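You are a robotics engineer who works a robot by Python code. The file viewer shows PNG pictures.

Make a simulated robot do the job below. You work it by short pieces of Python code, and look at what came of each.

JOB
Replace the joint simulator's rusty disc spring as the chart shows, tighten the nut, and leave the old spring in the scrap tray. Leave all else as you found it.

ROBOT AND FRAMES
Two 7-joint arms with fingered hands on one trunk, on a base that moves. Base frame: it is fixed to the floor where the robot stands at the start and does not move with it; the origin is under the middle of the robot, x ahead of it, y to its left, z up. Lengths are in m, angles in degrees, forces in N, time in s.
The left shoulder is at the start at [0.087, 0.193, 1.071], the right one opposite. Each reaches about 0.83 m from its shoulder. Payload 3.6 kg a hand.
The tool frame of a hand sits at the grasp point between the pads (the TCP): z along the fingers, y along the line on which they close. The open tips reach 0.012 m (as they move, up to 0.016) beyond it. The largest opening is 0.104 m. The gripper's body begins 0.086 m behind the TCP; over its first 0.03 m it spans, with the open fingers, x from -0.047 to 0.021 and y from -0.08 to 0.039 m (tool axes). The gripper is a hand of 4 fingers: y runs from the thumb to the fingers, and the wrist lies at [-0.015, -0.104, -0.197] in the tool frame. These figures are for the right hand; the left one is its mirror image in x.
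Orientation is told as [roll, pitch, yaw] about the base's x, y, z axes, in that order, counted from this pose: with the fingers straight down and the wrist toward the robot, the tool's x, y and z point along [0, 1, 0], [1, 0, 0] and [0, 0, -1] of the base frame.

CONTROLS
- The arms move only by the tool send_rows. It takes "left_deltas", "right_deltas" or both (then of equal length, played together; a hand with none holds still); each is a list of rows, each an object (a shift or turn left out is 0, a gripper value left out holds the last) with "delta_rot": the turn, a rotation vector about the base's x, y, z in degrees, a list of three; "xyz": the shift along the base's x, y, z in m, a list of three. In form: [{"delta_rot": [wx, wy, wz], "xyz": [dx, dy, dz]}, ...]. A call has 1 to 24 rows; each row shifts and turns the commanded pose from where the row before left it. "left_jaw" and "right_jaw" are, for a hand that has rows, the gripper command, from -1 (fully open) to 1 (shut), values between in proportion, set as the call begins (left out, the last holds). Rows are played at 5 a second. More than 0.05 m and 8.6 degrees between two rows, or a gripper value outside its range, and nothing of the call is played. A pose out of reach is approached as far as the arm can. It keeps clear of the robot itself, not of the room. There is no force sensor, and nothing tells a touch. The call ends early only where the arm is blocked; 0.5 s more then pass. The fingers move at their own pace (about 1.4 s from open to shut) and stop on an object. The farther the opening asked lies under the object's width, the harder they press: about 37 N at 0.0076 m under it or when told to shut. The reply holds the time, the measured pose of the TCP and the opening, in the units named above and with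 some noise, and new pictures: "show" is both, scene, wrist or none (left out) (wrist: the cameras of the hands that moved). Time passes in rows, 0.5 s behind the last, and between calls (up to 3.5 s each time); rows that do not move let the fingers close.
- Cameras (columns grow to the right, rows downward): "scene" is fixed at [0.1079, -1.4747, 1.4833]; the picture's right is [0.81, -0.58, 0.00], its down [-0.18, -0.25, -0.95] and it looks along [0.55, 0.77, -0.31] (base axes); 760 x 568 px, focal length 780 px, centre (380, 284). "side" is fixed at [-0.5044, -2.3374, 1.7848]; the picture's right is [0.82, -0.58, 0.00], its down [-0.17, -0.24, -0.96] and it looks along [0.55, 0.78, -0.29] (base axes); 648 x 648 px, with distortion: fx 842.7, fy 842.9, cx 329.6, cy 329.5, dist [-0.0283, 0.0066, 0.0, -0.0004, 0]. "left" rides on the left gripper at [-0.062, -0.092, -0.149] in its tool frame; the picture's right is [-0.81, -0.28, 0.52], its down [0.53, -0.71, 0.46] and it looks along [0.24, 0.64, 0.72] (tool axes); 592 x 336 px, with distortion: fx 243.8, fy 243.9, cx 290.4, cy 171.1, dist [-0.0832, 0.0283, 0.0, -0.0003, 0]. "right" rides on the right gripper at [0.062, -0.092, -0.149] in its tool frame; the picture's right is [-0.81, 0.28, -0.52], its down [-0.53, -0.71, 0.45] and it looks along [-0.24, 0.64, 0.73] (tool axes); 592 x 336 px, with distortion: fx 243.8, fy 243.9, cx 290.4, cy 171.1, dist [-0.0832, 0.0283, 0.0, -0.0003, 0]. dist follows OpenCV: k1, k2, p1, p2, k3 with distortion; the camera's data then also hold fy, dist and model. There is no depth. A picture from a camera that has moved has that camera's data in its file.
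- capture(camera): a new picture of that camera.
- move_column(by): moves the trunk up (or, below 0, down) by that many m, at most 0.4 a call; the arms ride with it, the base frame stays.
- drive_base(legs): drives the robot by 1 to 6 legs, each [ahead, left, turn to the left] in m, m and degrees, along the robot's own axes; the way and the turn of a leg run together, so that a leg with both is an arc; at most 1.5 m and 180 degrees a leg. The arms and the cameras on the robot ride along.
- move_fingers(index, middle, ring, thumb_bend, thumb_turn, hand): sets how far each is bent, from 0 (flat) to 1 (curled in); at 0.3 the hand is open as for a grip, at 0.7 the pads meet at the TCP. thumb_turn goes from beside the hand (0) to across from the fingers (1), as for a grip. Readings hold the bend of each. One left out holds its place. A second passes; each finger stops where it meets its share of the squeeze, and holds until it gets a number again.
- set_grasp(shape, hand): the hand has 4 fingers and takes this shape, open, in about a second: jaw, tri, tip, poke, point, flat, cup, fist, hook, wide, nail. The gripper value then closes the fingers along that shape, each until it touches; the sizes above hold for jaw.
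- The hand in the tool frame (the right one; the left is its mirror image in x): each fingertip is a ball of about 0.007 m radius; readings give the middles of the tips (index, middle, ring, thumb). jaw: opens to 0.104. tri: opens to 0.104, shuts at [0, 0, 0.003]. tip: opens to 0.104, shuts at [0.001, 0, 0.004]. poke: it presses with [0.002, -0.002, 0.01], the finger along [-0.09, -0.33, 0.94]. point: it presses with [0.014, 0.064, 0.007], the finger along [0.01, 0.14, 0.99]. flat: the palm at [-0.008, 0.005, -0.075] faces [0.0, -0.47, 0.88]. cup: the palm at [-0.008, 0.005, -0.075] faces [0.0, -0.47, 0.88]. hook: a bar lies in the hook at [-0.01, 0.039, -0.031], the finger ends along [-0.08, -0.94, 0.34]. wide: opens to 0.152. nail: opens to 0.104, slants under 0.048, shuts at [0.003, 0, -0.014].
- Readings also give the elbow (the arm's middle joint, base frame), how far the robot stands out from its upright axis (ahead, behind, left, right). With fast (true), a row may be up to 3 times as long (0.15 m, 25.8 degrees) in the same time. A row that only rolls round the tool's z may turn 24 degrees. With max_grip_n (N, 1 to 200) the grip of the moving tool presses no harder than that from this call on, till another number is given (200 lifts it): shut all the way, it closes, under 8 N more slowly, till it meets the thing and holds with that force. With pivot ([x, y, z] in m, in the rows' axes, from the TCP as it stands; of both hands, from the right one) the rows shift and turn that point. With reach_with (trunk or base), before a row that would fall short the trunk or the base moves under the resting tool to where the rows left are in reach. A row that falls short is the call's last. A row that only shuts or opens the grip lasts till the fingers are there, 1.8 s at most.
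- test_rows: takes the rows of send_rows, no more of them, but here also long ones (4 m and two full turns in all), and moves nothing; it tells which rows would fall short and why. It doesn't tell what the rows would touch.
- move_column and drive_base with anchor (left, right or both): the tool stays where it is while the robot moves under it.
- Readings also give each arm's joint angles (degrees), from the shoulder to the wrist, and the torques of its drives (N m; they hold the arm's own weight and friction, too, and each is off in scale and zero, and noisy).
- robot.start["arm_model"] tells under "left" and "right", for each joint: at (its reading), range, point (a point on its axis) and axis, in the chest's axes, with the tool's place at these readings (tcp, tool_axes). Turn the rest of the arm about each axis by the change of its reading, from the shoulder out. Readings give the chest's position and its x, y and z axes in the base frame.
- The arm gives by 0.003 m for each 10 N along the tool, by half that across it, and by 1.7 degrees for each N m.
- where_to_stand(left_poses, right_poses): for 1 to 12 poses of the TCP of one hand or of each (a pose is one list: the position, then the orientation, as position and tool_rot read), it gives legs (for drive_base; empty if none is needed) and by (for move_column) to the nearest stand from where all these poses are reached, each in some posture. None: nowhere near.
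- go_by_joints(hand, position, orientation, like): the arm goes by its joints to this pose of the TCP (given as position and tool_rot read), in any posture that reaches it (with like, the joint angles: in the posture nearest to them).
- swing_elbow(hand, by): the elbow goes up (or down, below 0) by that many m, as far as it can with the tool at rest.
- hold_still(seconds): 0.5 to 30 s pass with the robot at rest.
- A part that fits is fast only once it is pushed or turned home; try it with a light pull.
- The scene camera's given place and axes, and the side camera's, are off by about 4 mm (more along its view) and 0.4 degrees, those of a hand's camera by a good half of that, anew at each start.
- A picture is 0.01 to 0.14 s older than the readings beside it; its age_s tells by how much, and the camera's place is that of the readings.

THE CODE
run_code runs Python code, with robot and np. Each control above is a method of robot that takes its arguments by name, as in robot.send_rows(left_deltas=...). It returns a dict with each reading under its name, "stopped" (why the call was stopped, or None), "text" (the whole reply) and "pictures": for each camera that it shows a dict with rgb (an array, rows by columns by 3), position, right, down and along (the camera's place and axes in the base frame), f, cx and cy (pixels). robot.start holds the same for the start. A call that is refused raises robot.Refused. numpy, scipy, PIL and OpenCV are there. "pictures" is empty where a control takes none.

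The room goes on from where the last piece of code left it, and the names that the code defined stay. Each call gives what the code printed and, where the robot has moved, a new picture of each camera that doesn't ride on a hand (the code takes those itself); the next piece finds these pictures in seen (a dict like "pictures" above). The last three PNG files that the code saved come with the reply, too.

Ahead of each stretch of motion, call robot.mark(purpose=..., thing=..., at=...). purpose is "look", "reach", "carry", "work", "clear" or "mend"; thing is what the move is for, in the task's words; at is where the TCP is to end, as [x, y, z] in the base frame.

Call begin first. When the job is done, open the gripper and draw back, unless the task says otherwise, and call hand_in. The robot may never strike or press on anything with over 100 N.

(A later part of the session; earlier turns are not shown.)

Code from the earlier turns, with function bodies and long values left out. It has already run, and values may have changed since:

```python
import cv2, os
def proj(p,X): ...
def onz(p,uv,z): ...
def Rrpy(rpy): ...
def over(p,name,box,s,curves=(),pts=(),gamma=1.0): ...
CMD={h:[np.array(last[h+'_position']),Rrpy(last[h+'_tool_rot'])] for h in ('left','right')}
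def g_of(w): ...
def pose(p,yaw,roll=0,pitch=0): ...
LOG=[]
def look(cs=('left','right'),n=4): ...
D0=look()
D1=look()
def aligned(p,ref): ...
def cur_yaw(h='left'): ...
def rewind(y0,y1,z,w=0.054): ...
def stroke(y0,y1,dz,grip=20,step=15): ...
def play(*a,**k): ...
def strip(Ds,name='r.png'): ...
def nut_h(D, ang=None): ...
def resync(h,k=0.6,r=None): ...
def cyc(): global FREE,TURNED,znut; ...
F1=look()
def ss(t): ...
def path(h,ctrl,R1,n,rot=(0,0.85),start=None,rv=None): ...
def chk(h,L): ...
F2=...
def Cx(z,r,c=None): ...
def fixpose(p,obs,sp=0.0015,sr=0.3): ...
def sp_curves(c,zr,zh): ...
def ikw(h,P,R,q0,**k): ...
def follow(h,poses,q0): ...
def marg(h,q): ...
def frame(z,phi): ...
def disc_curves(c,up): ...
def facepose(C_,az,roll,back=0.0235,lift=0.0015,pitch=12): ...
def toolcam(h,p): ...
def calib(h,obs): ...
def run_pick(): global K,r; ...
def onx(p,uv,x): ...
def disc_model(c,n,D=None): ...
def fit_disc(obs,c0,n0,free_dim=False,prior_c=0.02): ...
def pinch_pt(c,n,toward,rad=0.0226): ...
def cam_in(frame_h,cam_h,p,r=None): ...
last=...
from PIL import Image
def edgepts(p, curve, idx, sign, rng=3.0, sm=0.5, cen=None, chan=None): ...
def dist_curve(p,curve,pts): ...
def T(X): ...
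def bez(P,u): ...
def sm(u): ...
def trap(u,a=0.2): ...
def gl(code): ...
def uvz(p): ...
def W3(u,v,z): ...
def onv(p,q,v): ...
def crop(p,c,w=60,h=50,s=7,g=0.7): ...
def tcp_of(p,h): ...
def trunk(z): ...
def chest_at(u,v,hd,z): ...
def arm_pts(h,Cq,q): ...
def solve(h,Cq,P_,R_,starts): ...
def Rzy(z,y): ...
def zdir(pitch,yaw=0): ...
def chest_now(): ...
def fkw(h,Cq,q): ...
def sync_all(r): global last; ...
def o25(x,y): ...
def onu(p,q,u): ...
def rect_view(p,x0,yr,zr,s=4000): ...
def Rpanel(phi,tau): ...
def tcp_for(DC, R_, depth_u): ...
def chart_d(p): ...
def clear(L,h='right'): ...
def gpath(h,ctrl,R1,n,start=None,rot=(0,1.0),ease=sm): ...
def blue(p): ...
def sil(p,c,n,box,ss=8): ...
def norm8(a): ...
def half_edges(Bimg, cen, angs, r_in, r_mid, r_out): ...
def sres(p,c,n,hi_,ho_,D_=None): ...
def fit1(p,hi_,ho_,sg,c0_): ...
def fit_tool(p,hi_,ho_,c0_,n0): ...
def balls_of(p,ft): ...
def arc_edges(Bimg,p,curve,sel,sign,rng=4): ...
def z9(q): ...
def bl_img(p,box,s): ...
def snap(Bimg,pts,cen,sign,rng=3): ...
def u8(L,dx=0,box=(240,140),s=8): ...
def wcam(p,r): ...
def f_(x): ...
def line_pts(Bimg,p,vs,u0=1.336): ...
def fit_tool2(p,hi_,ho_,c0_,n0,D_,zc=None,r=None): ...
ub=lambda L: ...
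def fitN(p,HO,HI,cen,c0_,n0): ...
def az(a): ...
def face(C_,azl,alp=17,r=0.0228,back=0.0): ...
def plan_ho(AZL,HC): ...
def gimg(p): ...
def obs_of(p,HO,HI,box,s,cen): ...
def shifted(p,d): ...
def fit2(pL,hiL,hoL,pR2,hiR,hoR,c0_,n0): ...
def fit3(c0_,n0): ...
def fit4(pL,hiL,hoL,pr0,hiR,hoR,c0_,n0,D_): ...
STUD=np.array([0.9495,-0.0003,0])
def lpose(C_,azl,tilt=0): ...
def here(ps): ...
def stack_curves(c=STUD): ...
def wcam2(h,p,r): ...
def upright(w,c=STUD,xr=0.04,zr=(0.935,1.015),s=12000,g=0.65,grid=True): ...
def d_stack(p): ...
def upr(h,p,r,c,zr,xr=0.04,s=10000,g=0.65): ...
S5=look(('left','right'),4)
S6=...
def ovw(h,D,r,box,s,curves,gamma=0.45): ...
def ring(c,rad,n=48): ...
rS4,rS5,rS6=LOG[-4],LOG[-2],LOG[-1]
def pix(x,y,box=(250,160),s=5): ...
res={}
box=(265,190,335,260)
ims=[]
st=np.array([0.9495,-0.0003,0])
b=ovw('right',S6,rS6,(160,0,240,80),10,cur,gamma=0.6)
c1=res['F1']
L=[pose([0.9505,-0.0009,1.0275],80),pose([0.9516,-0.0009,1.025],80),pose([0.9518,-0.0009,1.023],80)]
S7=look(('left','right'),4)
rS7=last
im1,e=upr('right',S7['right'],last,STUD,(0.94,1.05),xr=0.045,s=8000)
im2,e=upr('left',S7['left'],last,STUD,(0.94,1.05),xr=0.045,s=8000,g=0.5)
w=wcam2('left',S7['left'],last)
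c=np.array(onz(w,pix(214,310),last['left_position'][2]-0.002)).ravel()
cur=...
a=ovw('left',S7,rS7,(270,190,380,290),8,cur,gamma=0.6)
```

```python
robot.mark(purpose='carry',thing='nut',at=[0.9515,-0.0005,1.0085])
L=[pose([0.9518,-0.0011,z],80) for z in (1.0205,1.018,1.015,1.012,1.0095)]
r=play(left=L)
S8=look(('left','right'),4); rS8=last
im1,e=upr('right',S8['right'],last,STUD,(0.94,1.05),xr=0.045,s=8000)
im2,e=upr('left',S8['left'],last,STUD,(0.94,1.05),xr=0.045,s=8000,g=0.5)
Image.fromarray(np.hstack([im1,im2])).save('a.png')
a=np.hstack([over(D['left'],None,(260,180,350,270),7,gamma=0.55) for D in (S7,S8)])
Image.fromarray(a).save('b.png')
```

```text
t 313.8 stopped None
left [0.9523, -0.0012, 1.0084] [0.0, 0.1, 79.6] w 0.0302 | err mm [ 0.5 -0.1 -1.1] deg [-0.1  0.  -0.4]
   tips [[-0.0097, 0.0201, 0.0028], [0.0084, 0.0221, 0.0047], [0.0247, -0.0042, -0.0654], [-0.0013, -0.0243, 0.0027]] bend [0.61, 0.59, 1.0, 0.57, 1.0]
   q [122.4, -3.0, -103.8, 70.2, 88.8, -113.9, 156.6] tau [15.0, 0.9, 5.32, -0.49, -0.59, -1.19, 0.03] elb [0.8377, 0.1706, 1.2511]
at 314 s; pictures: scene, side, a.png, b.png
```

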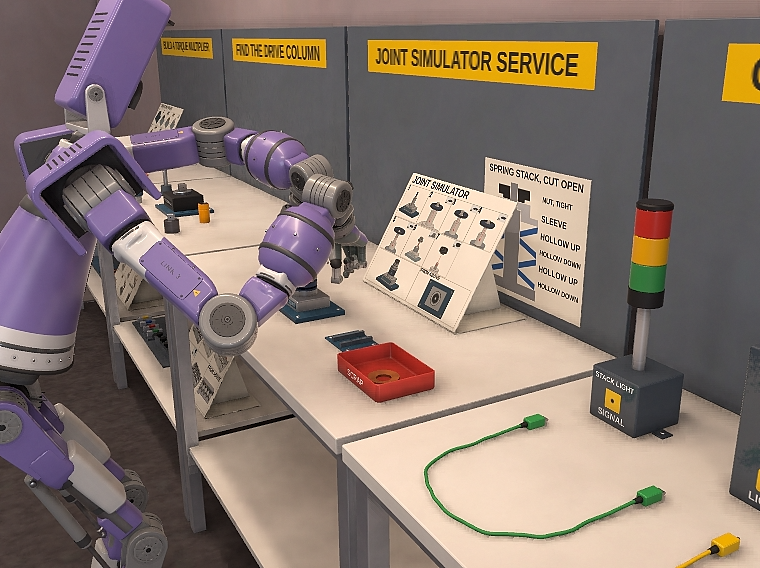

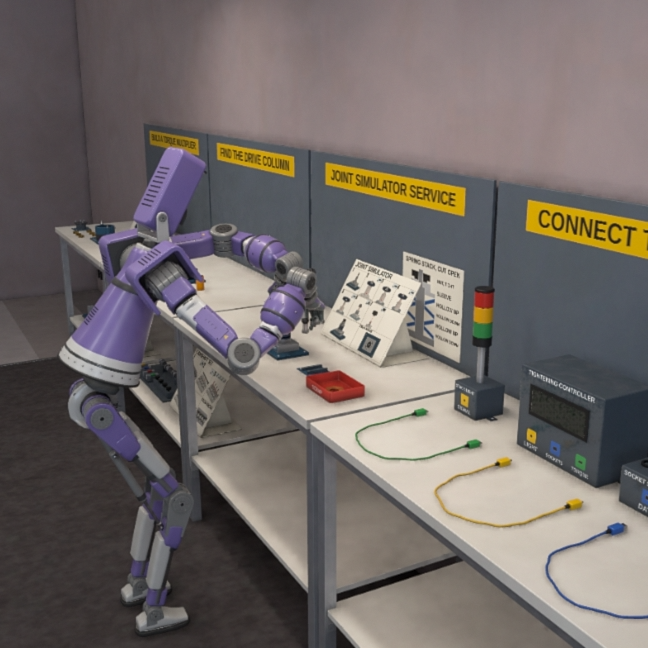

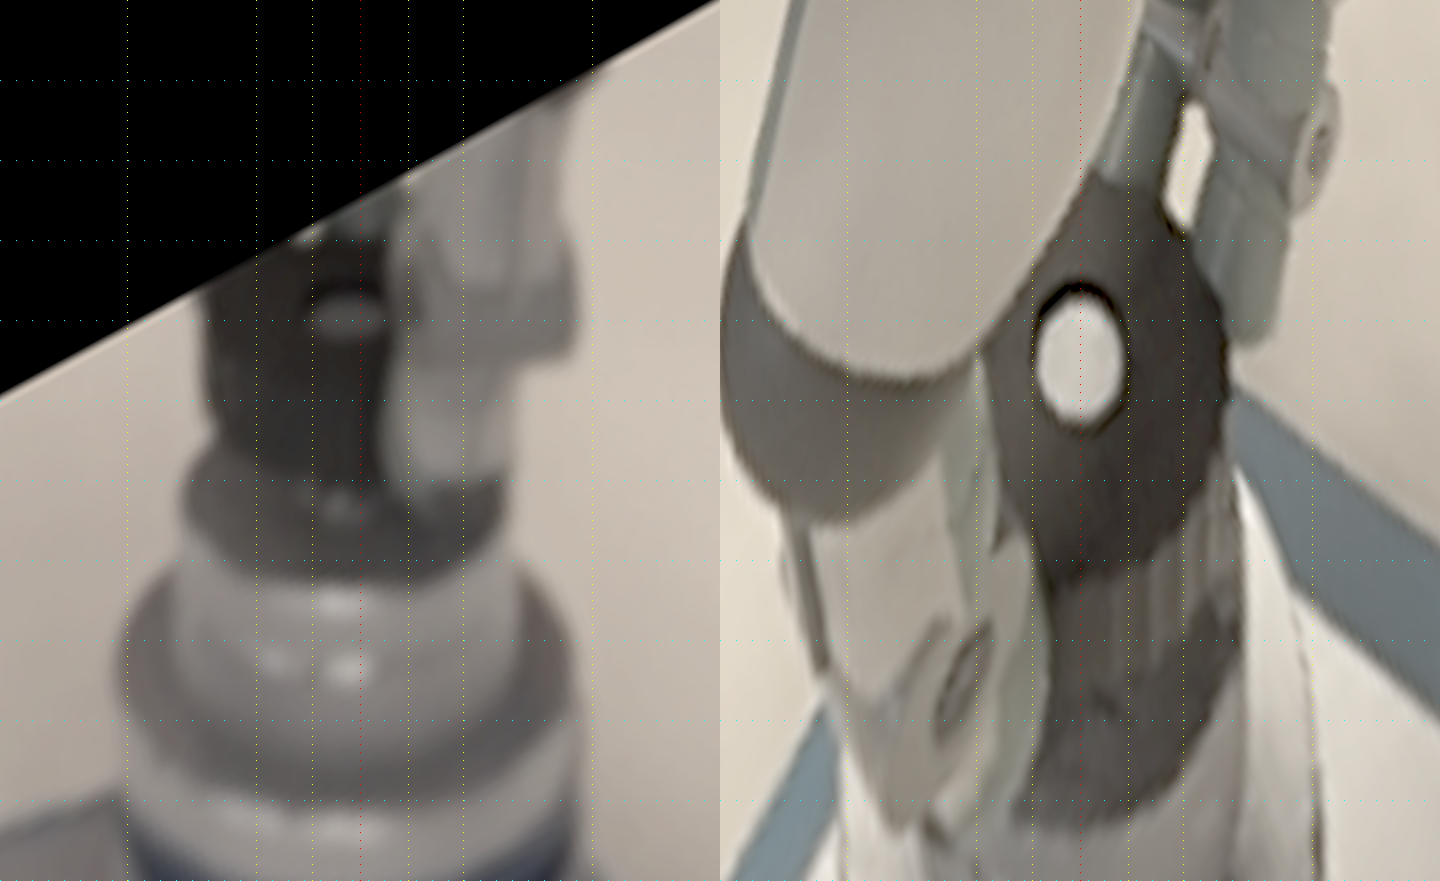

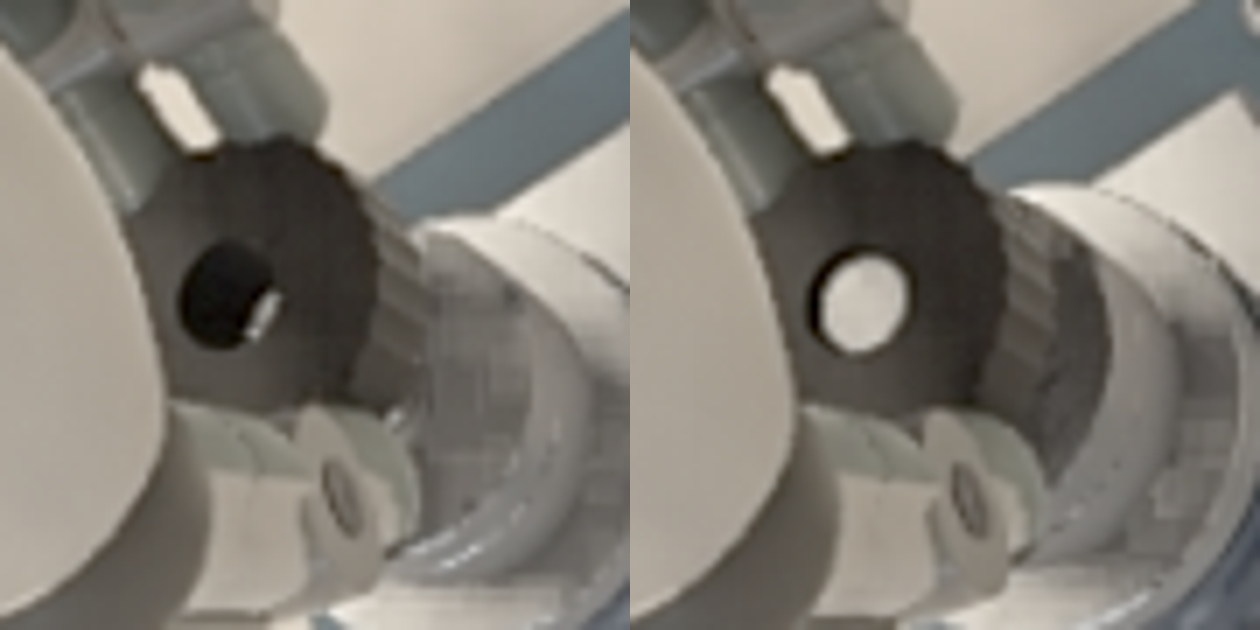

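```python
AXC=np.array([0.9494,-0.0009])
def turn2(y0,y1,z0,z1,off0,step=15,pre=0.0,off1=None):
    n=min(23,int(np.ceil(abs(y1-y0)/step))+1); w=np.ones(n)
    if n>3: w[0]=w[-1]=0.55
    t=np.cumsum(w)/w.sum(); out=[]
    for s in t:
        a=np.radians((y1-y0)*s); o=np.array([[np.cos(a),-np.sin(a)],[np.sin(a),np.cos(a)]])@np.array(off0)
        if off1 is not None: o=o*(1-s)+np.array(off1)*s
        out.append(pose([AXC[0]+o[0],AXC[1]+o[1],z0+(z1-z0)*s-pre*min(1,s*6)],y0+(y1-y0)*s))
    return out
robot.mark(purpose='work',thing='nut',at=[0.9495,-0.0005,1.006])
off=CMD['left'][0][:2]-AXC
L=turn2(80,-190,1.0095,1.0082,off,step=13,pre=0.001)
r=play(left=L,lj=1.0,max_grip_n=18,fast=True)
T1=look(('left','right'),4); rT1=last
def shot(Ds,rs,name='a.png'):
    a=np.hstack([upr('right',D['right'],r_,STUD,(0.955,1.03),xr=0.035,s=8000,g=0.55)[0] for D,r_ in zip(Ds,rs)])
    b=np.hstack([over(D['left'],None,(262,182,342,257),7,gamma=0.55) for D in Ds])
    w=min(a.shape[1],b.shape[1]); Image.fromarray(np.vstack([a[:,:w],b[:,:w]])).save(name)
shot([S8,T1],[rS8,rT1])
```

```text
t 318.6 stopped None
left [0.9497, 0.0018, 1.0078] [0.3, -0.3, 169.8] w 0.0284 | err mm [0.1 0.3 0.6] deg [-0.2  0.3 -0.2]
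   tips [[-0.0078, 0.0199, 0.0028], [0.008, 0.0217, 0.0051], [0.0247, -0.0042, -0.0654], [0.0002, -0.0243, 0.0027]] bend [0.61, 0.59, 1.0, 0.58, 1.0]
   q [116.1, -5.4, -98.8, 34.2, 122.5, -115.8, -138.6] tau [16.54, 0.71, 3.39, -0.21, 0.07, -0.74, -0.02] elb [0.8349, 0.16, 1.2176]
at 319 s; pictures: scene, side, a.png
```

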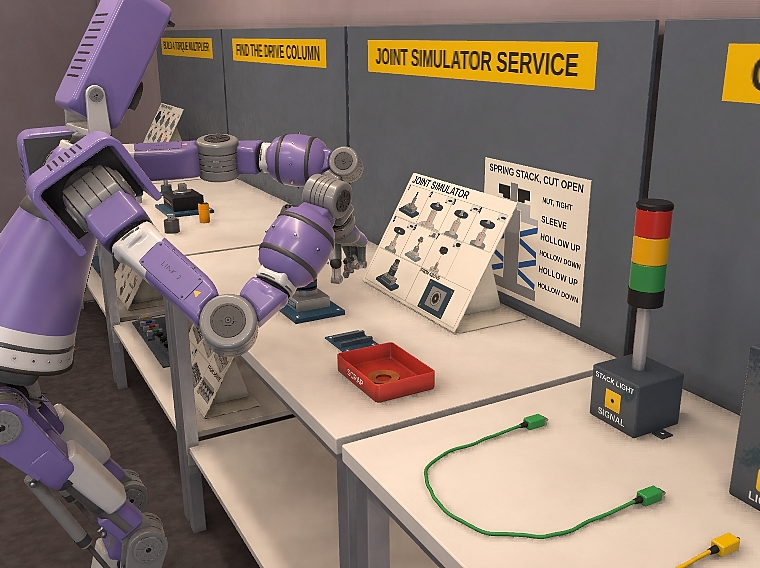

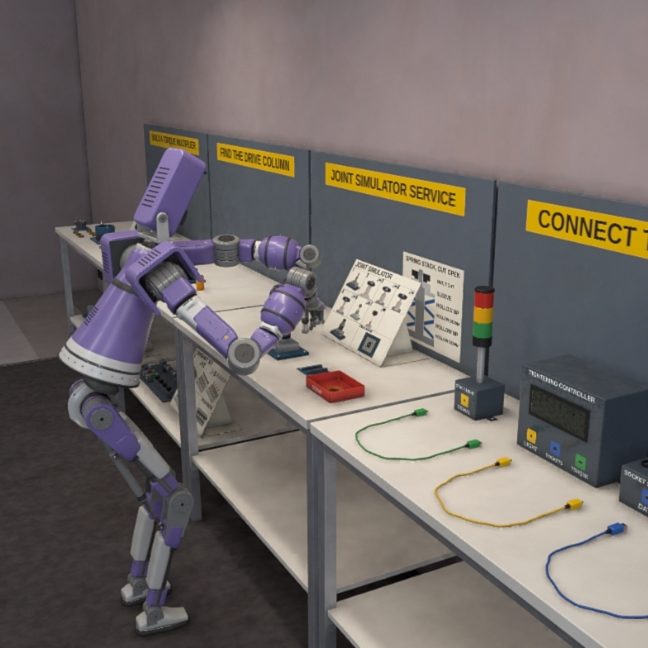

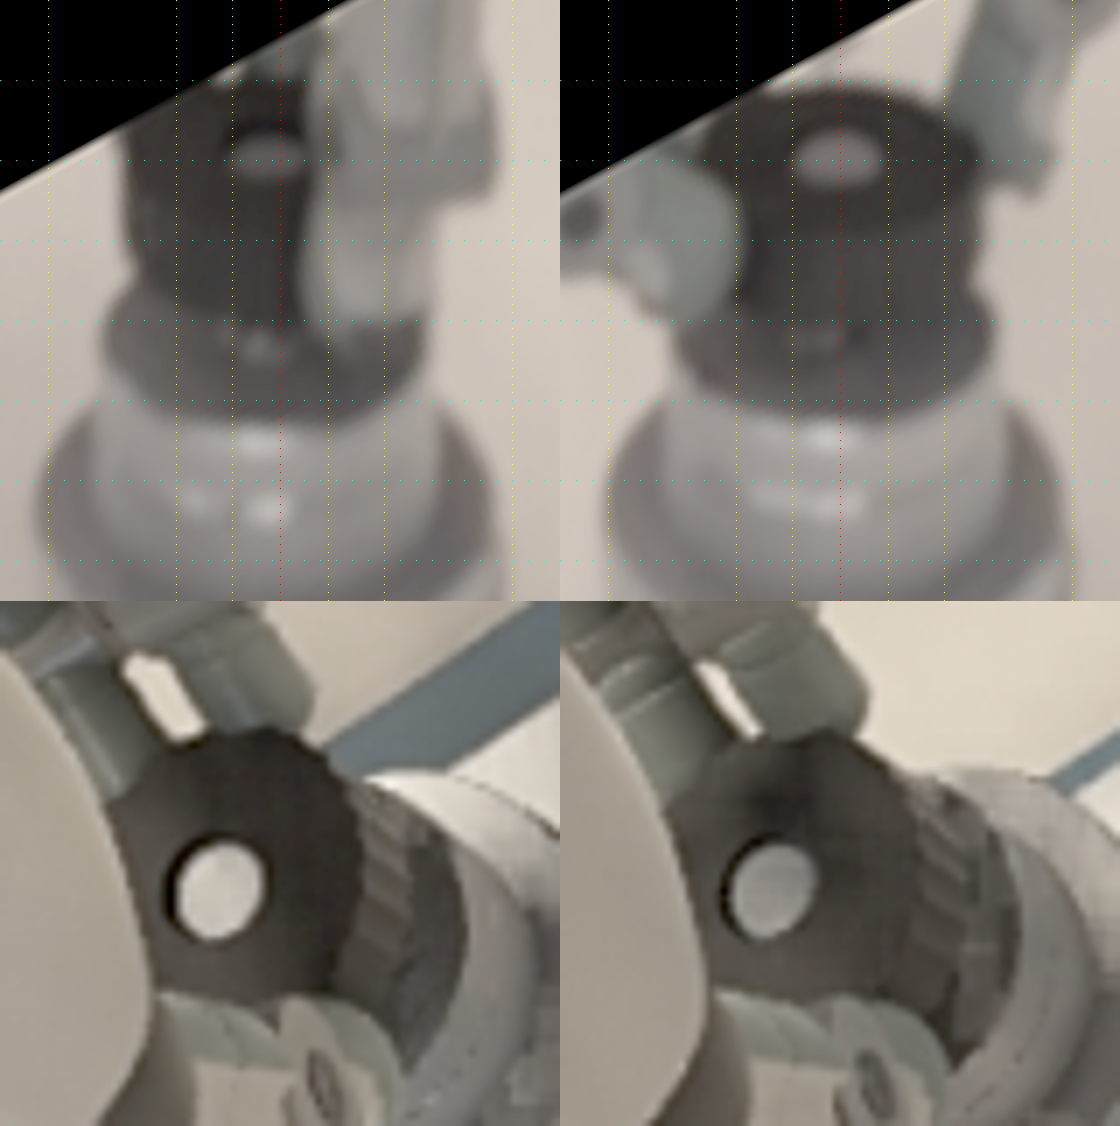

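```python
robot.mark(purpose='work',thing='nut',at=[0.9495,-0.0005,1.003])
def rew(y0,y1,z,w=0.054):
    off=CMD['left'][0][:2]-AXC; z0=CMD['left'][0][2]
    return play(left=[CMD['left']]+turn2(y0,y1,z0,z,off,step=21,off1=[0,0]),lj=g_of(w),fast=True,quiet=True)
def strk(y0,y1,dz,grip=20,step=15,pre=0.0):
    z0=CMD['left'][0][2]
    return play(left=[CMD['left']]+turn2(y0,y1,z0,z0+dz,[0,0],step=step,pre=pre),lj=1.0,max_grip_n=grip,fast=True,quiet=True)
def rep(r): print(r['clock'],r['stopped'],r['left_position'],r['left_tool_rot'],r['left_width'],'q',r['left_joint angles'],'tau',r['left_joint torques'],'tips',r['left_fingertips'])
r=rew(-190,80,1.0055); rep(r)
T2a=look(('left','right'),3); rT2a=last
if r['stopped'] is None and abs(r['left_tool_rot'][2]-80)<2:
    r=strk(80,-190,-0.0013,pre=0.0005); rep(r)
    T2=look(('left','right'),4); rT2=last
    shot([T1,T2a,T2],[rT1,rT2a,rT2])
```

```text
323.4 None [0.9507, 0.0009, 1.0051] [0.2, 0.1, 80.0] 0.0542 q [123.1, -3.3, -105.8, 70.5, 90.8, -112.5, 157.3] tau [14.73, 1.16, 5.61, -0.12, -0.33, -0.89, -0.01] tips [[-0.0093, 0.0333, 0.0041], [0.0096, 0.0345, 0.0039], [0.0244, -0.0071, -0.0553], [0.0005, -0.0354, 0.0033]]
328.9 None [0.9489, -0.0001, 1.003] [0.7, -0.2, 169.8] 0.0277 q [115.4, -5.5, -96.9, 34.3, 120.7, -115.8, -138.1] tau [15.1, -0.19, 3.18, 0.08, 0.02, 0.09, -0.1] tips [[-0.0084, 0.021, 0.004], [0.0099, 0.0198, 0.004], [0.025, -0.004, -0.0661], [0.0002, -0.0242, 0.003]]
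at 329 s; pictures: scene, side, a.png
```

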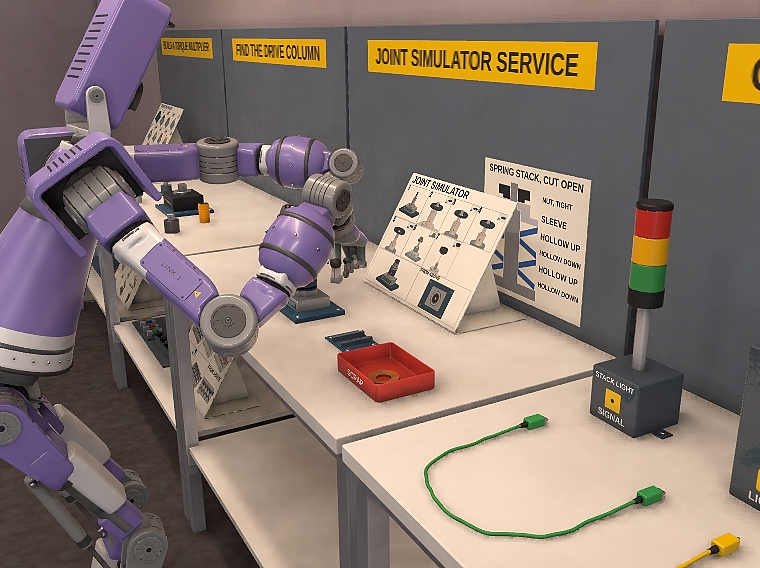

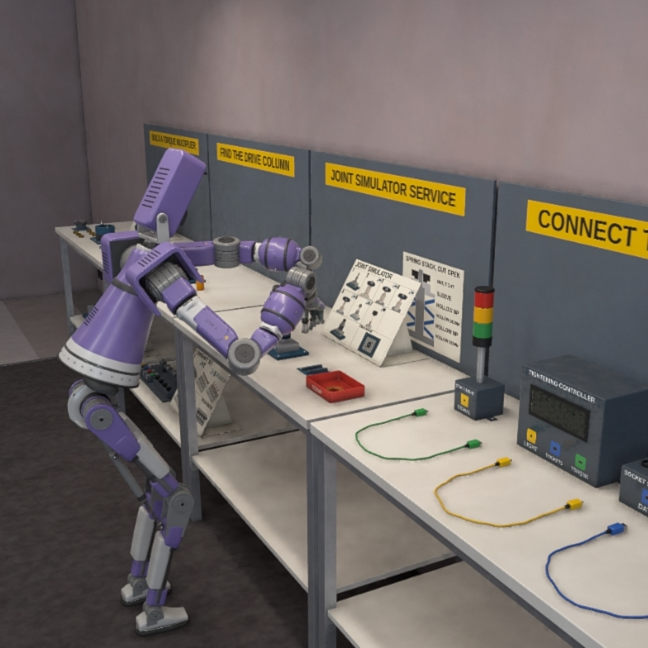

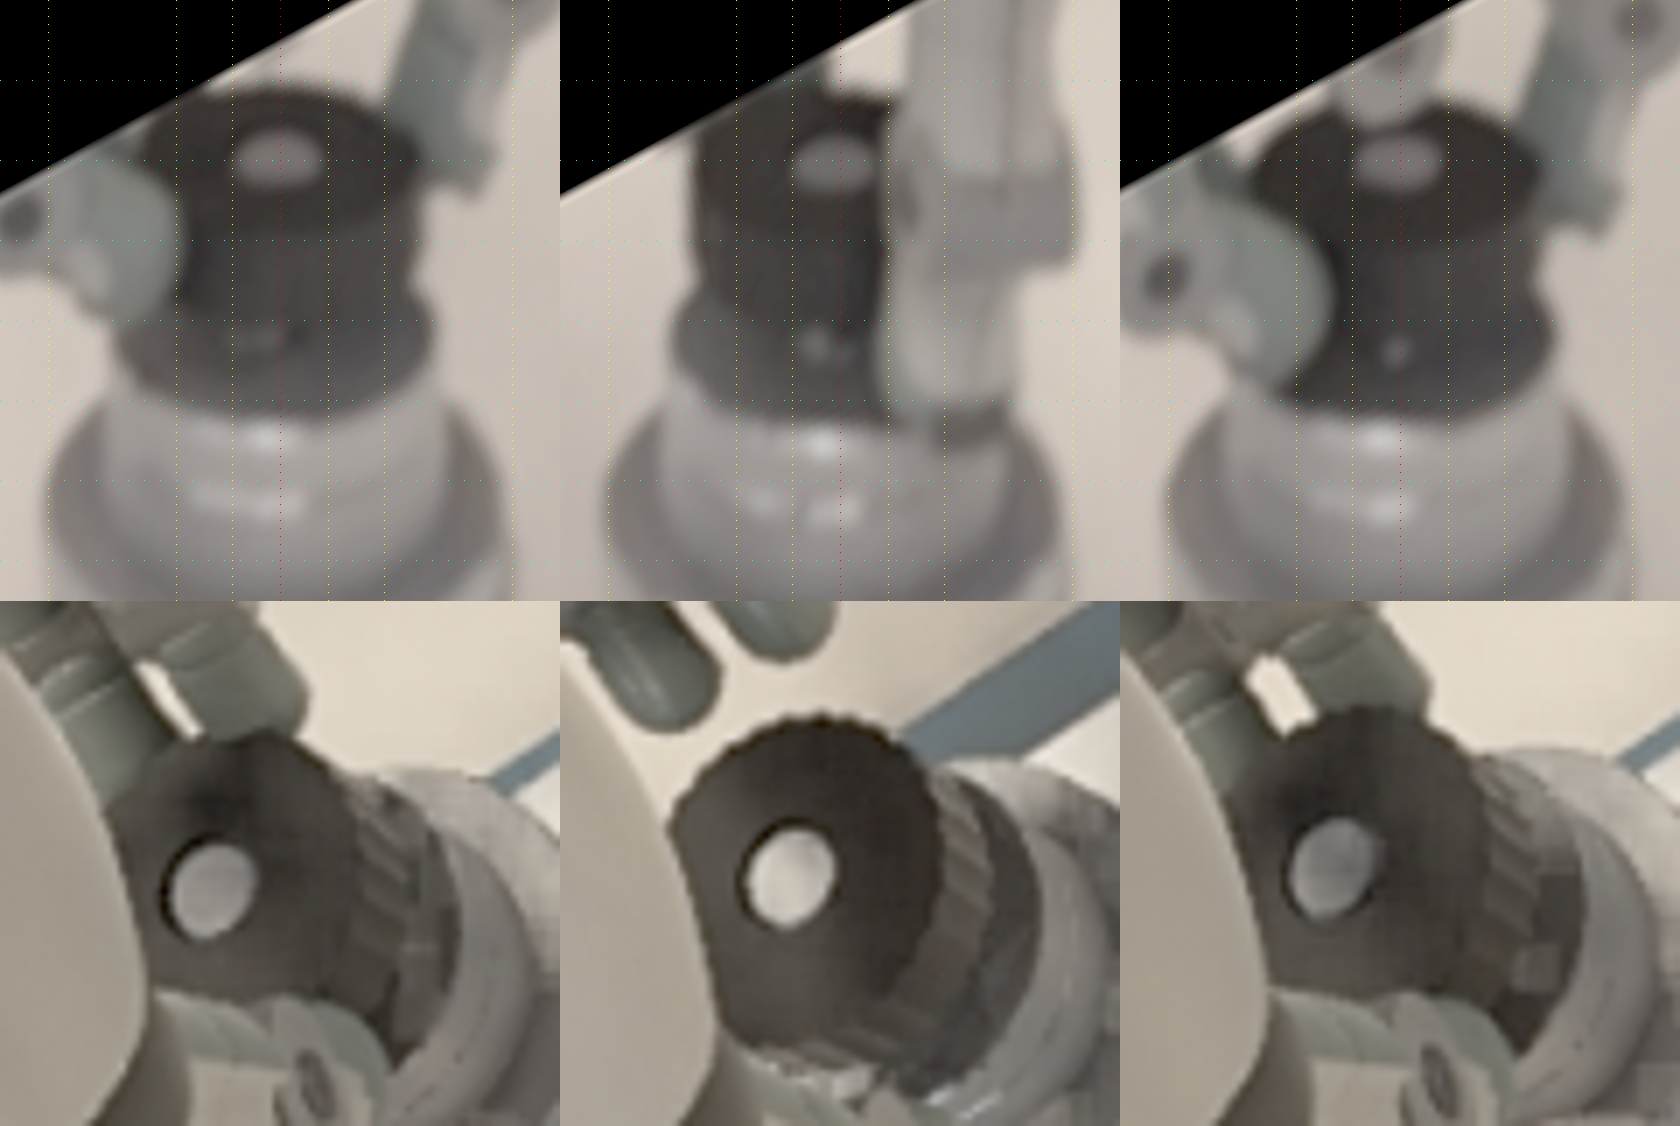

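```python
robot.mark(purpose='work',thing='nut',at=[0.9495,-0.0005,1.0005])
Ts=[T2]; rTs=[rT2]
for k in range(2):
    z=CMD['left'][0][2]
    r=rew(-190,80,z+0.0002); rep(r)
    if r['stopped'] or abs(r['left_tool_rot'][2]-80)>2: break
    r=strk(80,-190,-0.0014); rep(r)
    Ts.append(look(('left','right'),4)); rTs.append(last)
    if r['stopped']: break
shot(Ts,rTs)
print(CMD['left'][0])
```

```text
333.6 None [0.9507, 0.0015, 1.0031] [0.1, 0.2, 79.9] 0.0544 q [122.8, -3.0, -104.4, 70.8, 89.7, -113.4, 157.5] tau [14.01, 0.4, 5.39, -0.01, -0.37, -0.87, -0.03] tips [[-0.0087, 0.0332, 0.0046], [0.0092, 0.0354, 0.0033], [0.025, -0.0067, -0.057], [0.0, -0.0352, 0.0032]]
339.1 None [0.95, -0.0, 1.0014] [0.7, -0.2, 169.7] 0.0278 q [113.8, -5.9, -94.7, 33.1, 117.9, -116.3, -138.8] tau [15.19, -0.15, 3.17, 0.37, 0.13, -0.21, -0.08] tips [[-0.0096, 0.0222, 0.0037], [0.0082, 0.0209, 0.0043], [0.0262, -0.0041, -0.0663], [0.0, -0.0231, 0.0025]]
343.9 None [0.9496, 0.0003, 1.0006] [0.1, 0.2, 79.8] 0.0532 q [121.1, -3.0, -104.3, 70.5, 88.5, -113.1, 157.4] tau [14.8, 0.37, 5.43, -0.26, -0.35, -0.86, 0.0] tips [[-0.0082, 0.0344, 0.0039], [0.0092, 0.0332, 0.0028], [0.0249, -0.0062, -0.0563], [0.0006, -0.0351, 0.0023]]
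349.4 None [0.9495, -0.0002, 0.9997] [0.5, 0.3, 169.8] 0.0286 q [113.8, -4.8, -94.0, 35.7, 117.3, -115.6, -137.2] tau [16.1, 0.37, 3.39, 0.15, 0.03, -1.27, 0.07] tips [[-0.0096, 0.0199, 0.0048], [0.0089, 0.0213, 0.0038], [0.0247, -0.0056, -0.0658], [0.0003, -0.0232, 0.0019]]
[ 0.9494 -0.0009  1.0013]
at 349 s; pictures: scene, side, a.png
```

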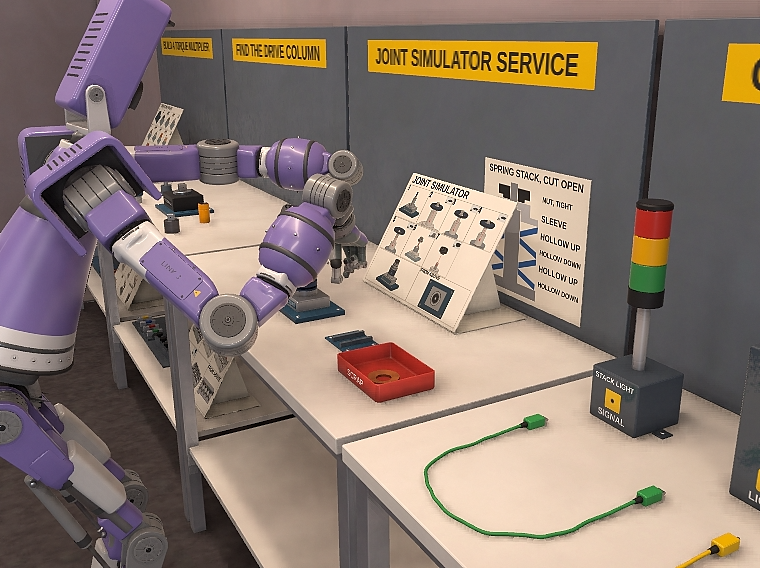

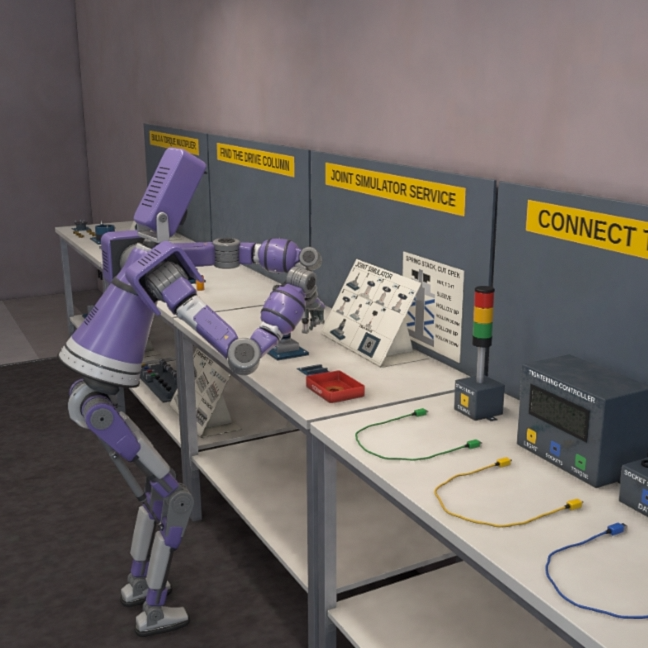

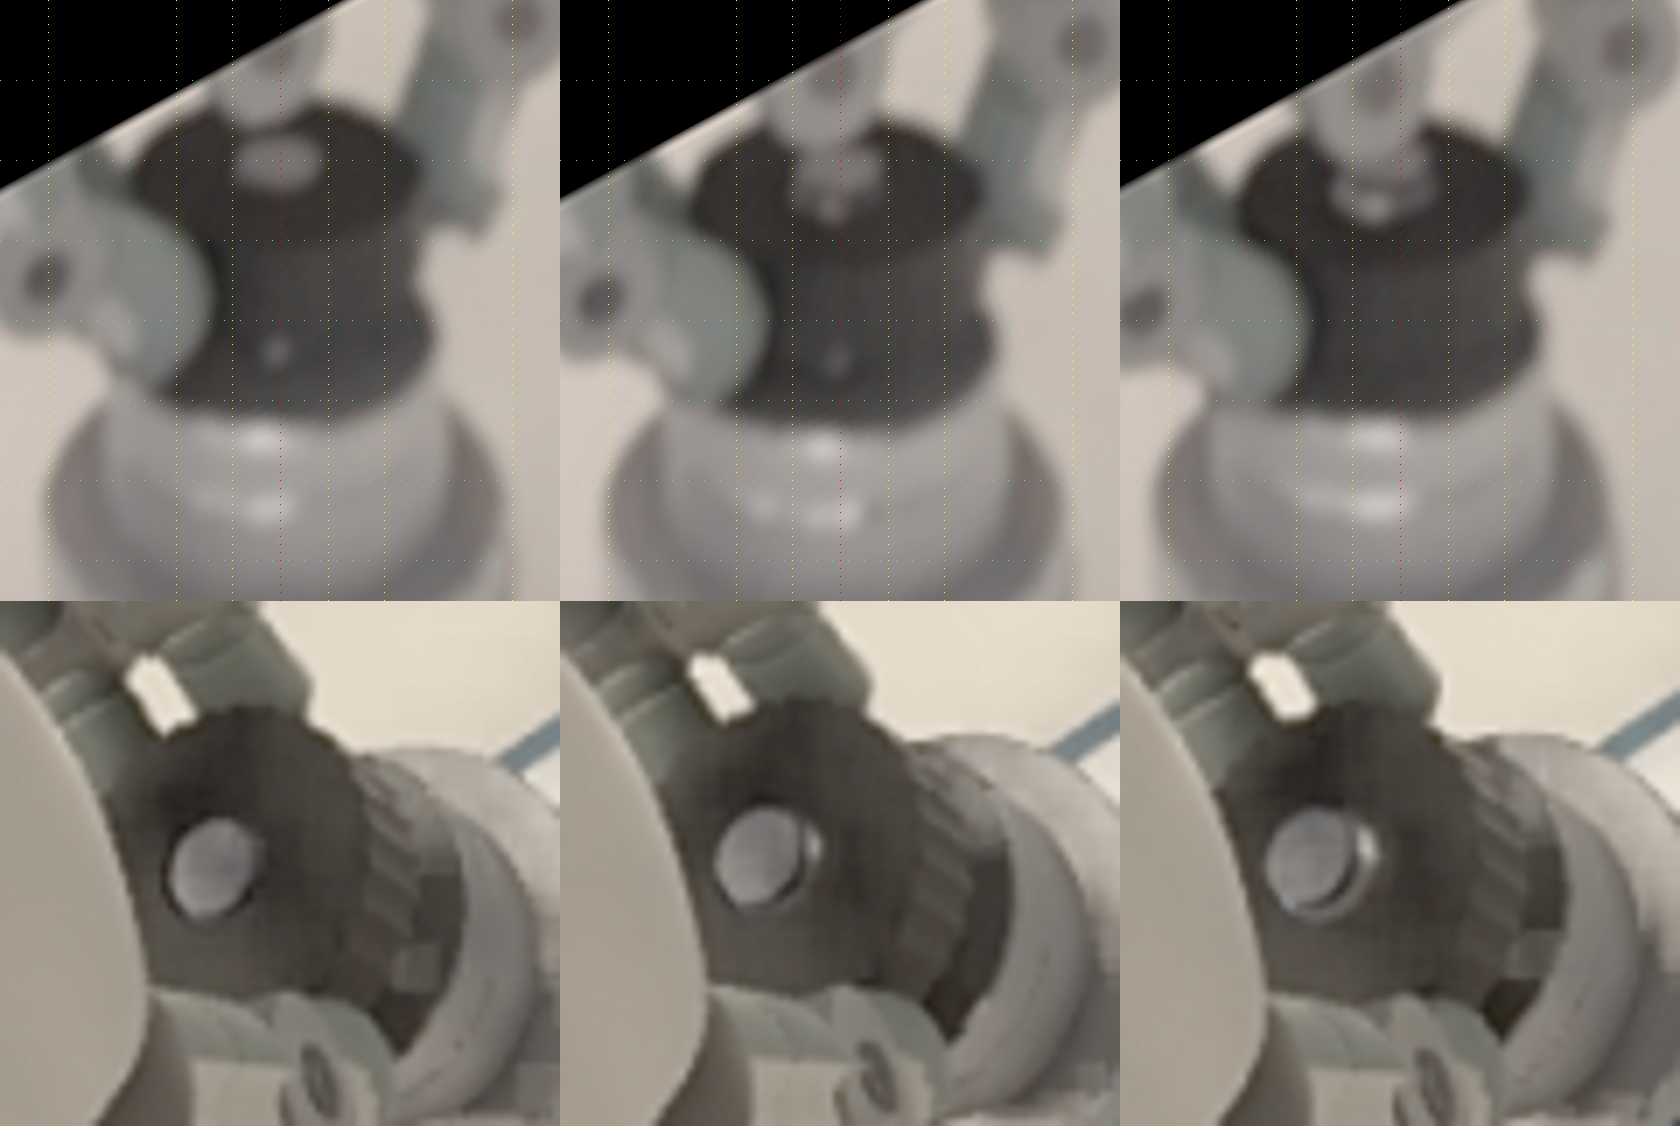

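```python
robot.mark(purpose='work',thing='nut',at=[0.9495,-0.0005,0.999])
z=CMD['left'][0][2]
r=rew(-190,80,z+0.0003); rep(r)
T5a=look(('left','right'),4); rT5a=last
if not r['stopped'] and abs(r['left_tool_rot'][2]-80)<2:
    r=strk(80,-190,-0.0013); rep(r)
    T5=look(('left','right'),4); rT5=last
    Ds=[D0,D1,T5a,T5]
    a=np.hstack([over(aligned(D['right'],D0['right']),None,(165,0,235,70),7,gamma=0.55) for D in Ds])
    b=np.hstack([over(D['left'],None,(266,184,336,254),7,gamma=0.55) for D in Ds])
    Image.fromarray(np.vstack([a,b])).save('a.png')
for i in range(0,14):
    q=LOG[i]; print(i,q['clock'],q['left_position'],q['left_tool_rot'],q['left_width'],q['left_joint torques'])
```

```text
354.1 None [0.95, 0.0001, 0.9995] [0.2, -0.1, 79.9] 0.0537 q [121.5, -3.1, -104.0, 70.5, 88.4, -113.8, 157.4] tau [14.34, 0.43, 5.67, -0.36, -0.16, -1.09, 0.01] tips [[-0.0085, 0.0346, 0.0039], [0.0081, 0.0334, 0.0045], [0.0251, -0.0073, -0.0562], [-0.0003, -0.0355, 0.002]]
359.6 None [0.9499, 0.0008, 0.9984] [0.4, -0.1, 169.7] 0.0279 q [114.6, -5.6, -96.3, 34.2, 119.5, -115.7, -138.2] tau [14.6, 0.13, 3.84, 0.29, 0.13, -0.2, -0.07] tips [[-0.0089, 0.0199, 0.0032], [0.0098, 0.0197, 0.0043], [0.025, -0.0035, -0.0658], [0.0001, -0.0244, 0.0024]]
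0 11.7 [0.9487, -0.0002, 1.0244] [0.1, -0.1, -160.0] 0.0618 [16.03, 0.53, 6.44, 1.87, 0.7, -0.54, 0.03]
1 12.8 [0.9503, -0.0002, 0.9985] [0.1, -0.1, -159.9] 0.0618 [15.31, 0.43, 6.3, 1.55, 0.73, -0.45, 0.04]
2 14.9 [0.951, 0.0006, 0.9978] [0.1, 0.0, -159.9] 0.0245 [16.35, -0.57, 6.63, 1.21, 0.79, 0.09, -0.06]
3 18.0 [0.9507, 0.0, 0.9979] [0.2, 0.1, -70.0] 0.0229 [11.43, -0.63, 7.06, 1.22, 0.46, 0.82, 0.03]
4 21.7 [0.9514, 0.0002, 0.9988] [0.1, -0.4, 80.2] 0.0275 [13.91, -0.13, 6.87, 0.17, 0.39, -0.46, -0.06]
5 26.1 [0.9491, 0.0004, 0.998] [0.4, -0.2, -160.0] 0.0542 [15.62, -0.39, 6.04, 0.61, 0.67, -0.46, 0.02]
6 31.2 [0.9505, 0.0001, 1.0014] [0.4, -0.2, 80.1] 0.0266 [15.88, -0.06, 6.67, -1.33, -0.86, -1.1, 0.07]
7 35.9 [0.95, 0.001, 1.0001] [0.4, -0.3, 170.0] 0.0541 [16.18, 0.41, 5.89, 0.36, 0.47, -0.86, -0.03]
8 41.2 [0.9502, 0.0001, 1.0032] [0.1, -0.1, 80.4] 0.0285 [13.91, 0.62, 5.65, -0.11, 0.04, -1.21, -0.06]
9 45.9 [0.9504, -0.0005, 1.0034] [0.4, -0.2, 169.8] 0.0538 [15.71, -0.07, 5.34, 0.06, 0.41, -0.97, 0.04]
10 51.5 [0.9496, 0.0008, 1.0063] [0.2, -0.1, 80.5] 0.0285 [11.87, 0.15, 4.85, -0.2, 0.12, 0.28, -0.06]
11 56.2 [0.9496, -0.0001, 1.0023] [0.3, 0.0, 170.0] 0.0538 [16.12, 0.23, 5.67, 0.27, 0.47, -0.8, -0.02]
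12 61.8 [0.9509, -0.0006, 1.0051] [0.1, -0.1, 80.2] 0.028 [15.63, 0.35, 6.49, -1.5, -0.98, -1.62, 0.08]
13 67.0 [0.951, -0.0004, 1.005] [0.1, -0.1, 170.4] 0.053 [16.24, 0.31, 5.55, 0.35, 0.5, -0.87, 0.03]
at 360 s; pictures: scene, side, a.png
```

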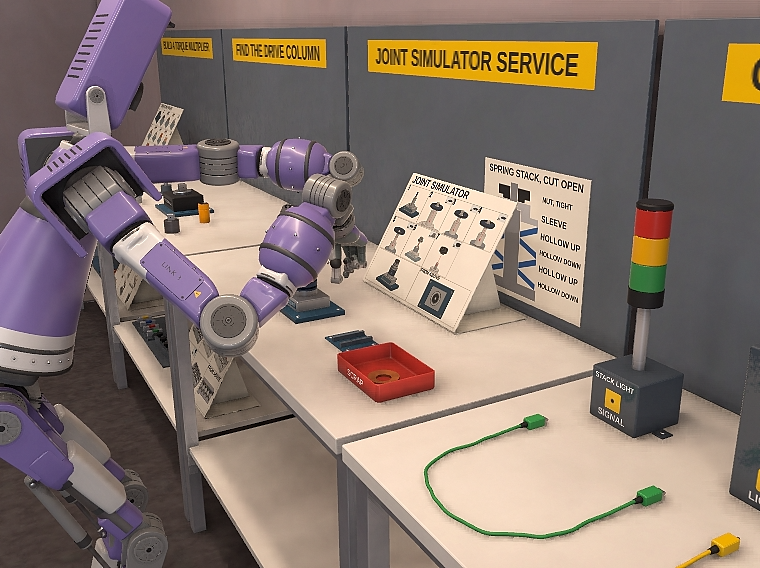

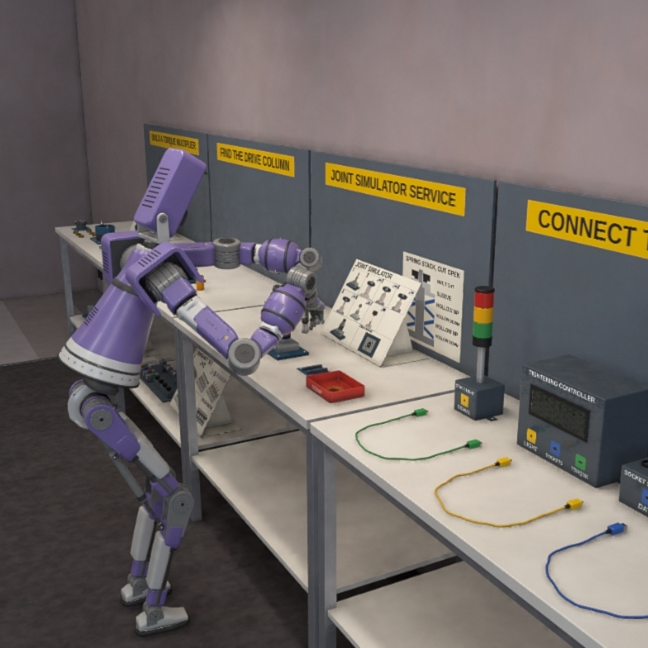

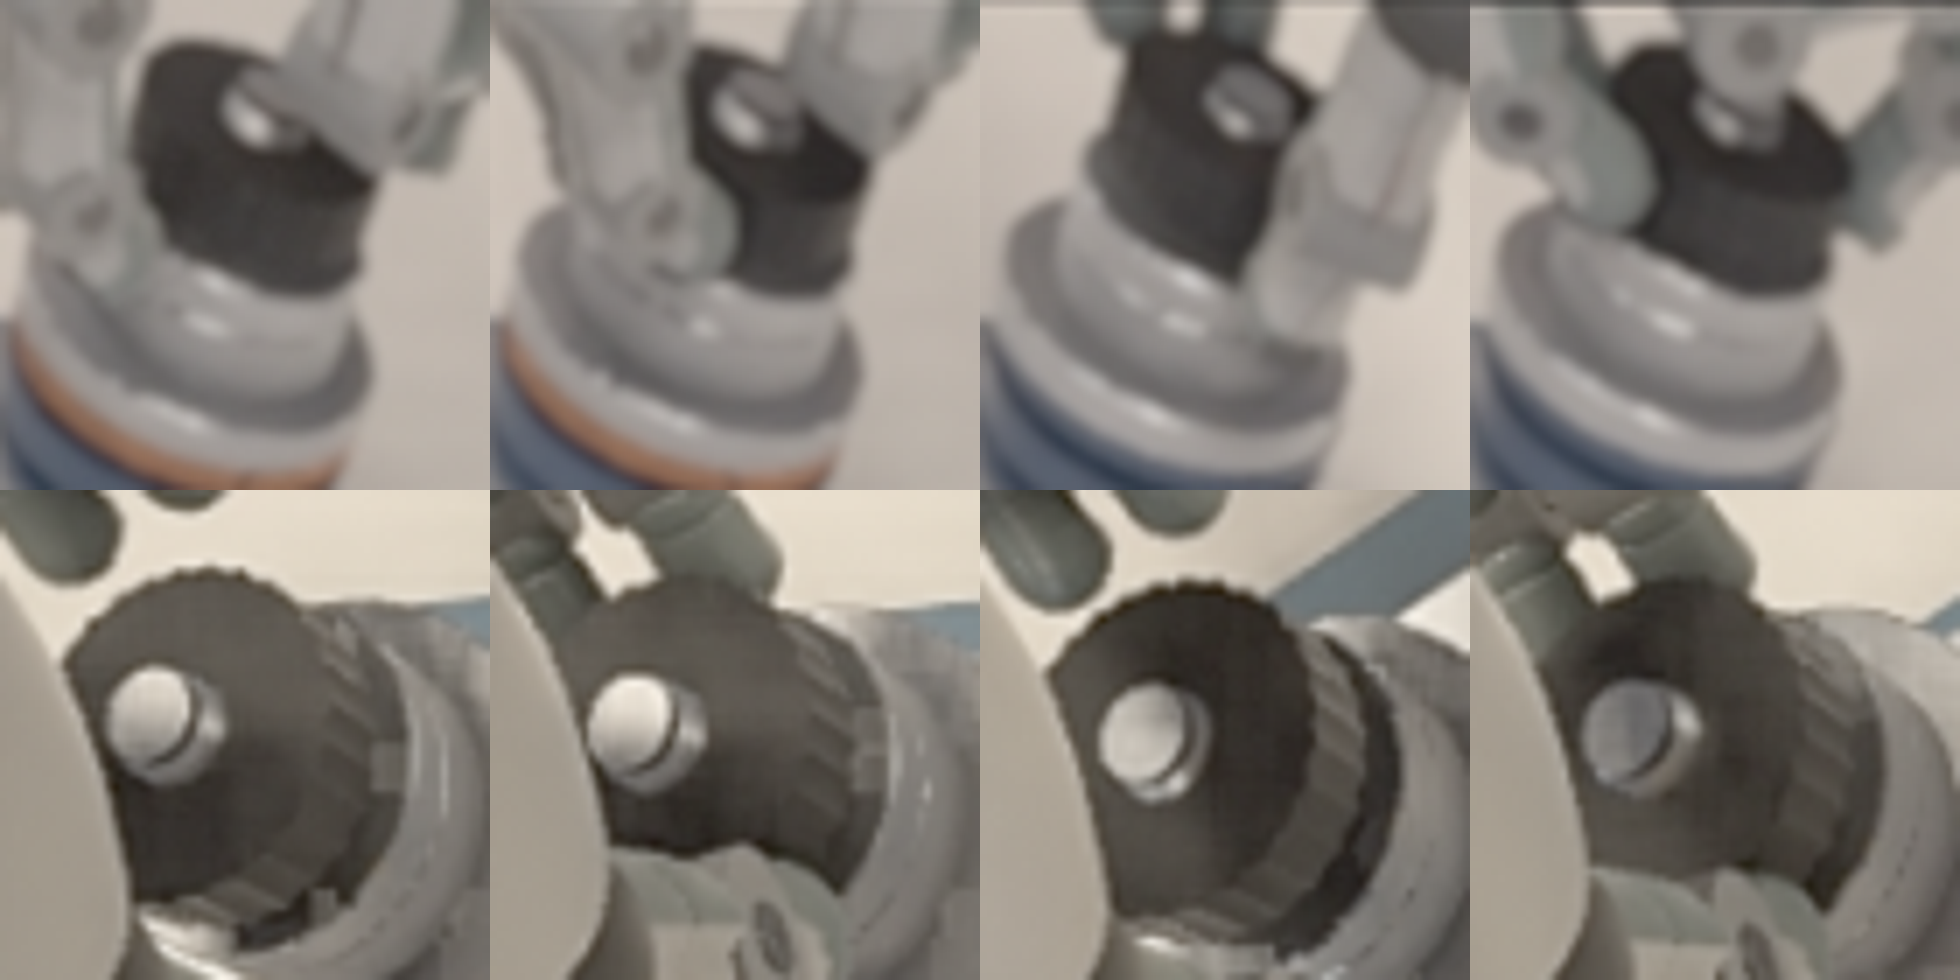

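```python
robot.mark(purpose='work',thing='nut',at=[0.9495,-0.0005,0.998])
z=CMD['left'][0][2]
r=rew(-190,80,z-0.0002); rep(r)
U0=look(('left','right'),4); rU0=last
if not r['stopped'] and abs(r['left_tool_rot'][2]-80)<2:
    r=strk(80,-10,-0.0004,grip=26,step=12); rep(r)
    U1=look(('left','right'),4); rU1=last
    Ds=[D0,U0,U1]
    a=np.hstack([over(aligned(D['right'],D0['right']),None,(165,0,235,70),8,gamma=0.55) for D in Ds])
    b=np.hstack([over(D['left'],None,(266,184,336,254),8,gamma=0.55) for D in Ds])
    Image.fromarray(np.vstack([a,b])).save('a.png')
```

```text
364.3 None [0.9496, -0.0009, 0.9964] [0.0, 0.1, 80.0] 0.0535 q [121.8, -3.1, -104.3, 70.7, 88.8, -113.2, 157.8] tau [14.22, 0.33, 5.55, 0.08, -0.28, -0.83, -0.03] tips [[-0.0085, 0.0341, 0.0037], [0.0094, 0.0334, 0.0034], [0.0246, -0.0067, -0.0547], [0.0, -0.0353, 0.0034]]
368.2 None [0.9501, -0.0008, 0.9966] [-0.1, 0.0, -10.1] 0.0257 q [130.6, 21.2, -111.4, 111.3, 60.0, -70.5, 96.7] tau [13.85, 0.15, 8.21, -0.44, -0.94, 0.02, 0.04] tips [[-0.0086, 0.0205, 0.0038], [0.0094, 0.02, 0.0047], [0.0248, -0.0039, -0.0662], [0.0011, -0.0236, 0.0037]]
at 368 s; pictures: scene, side, a.png
```

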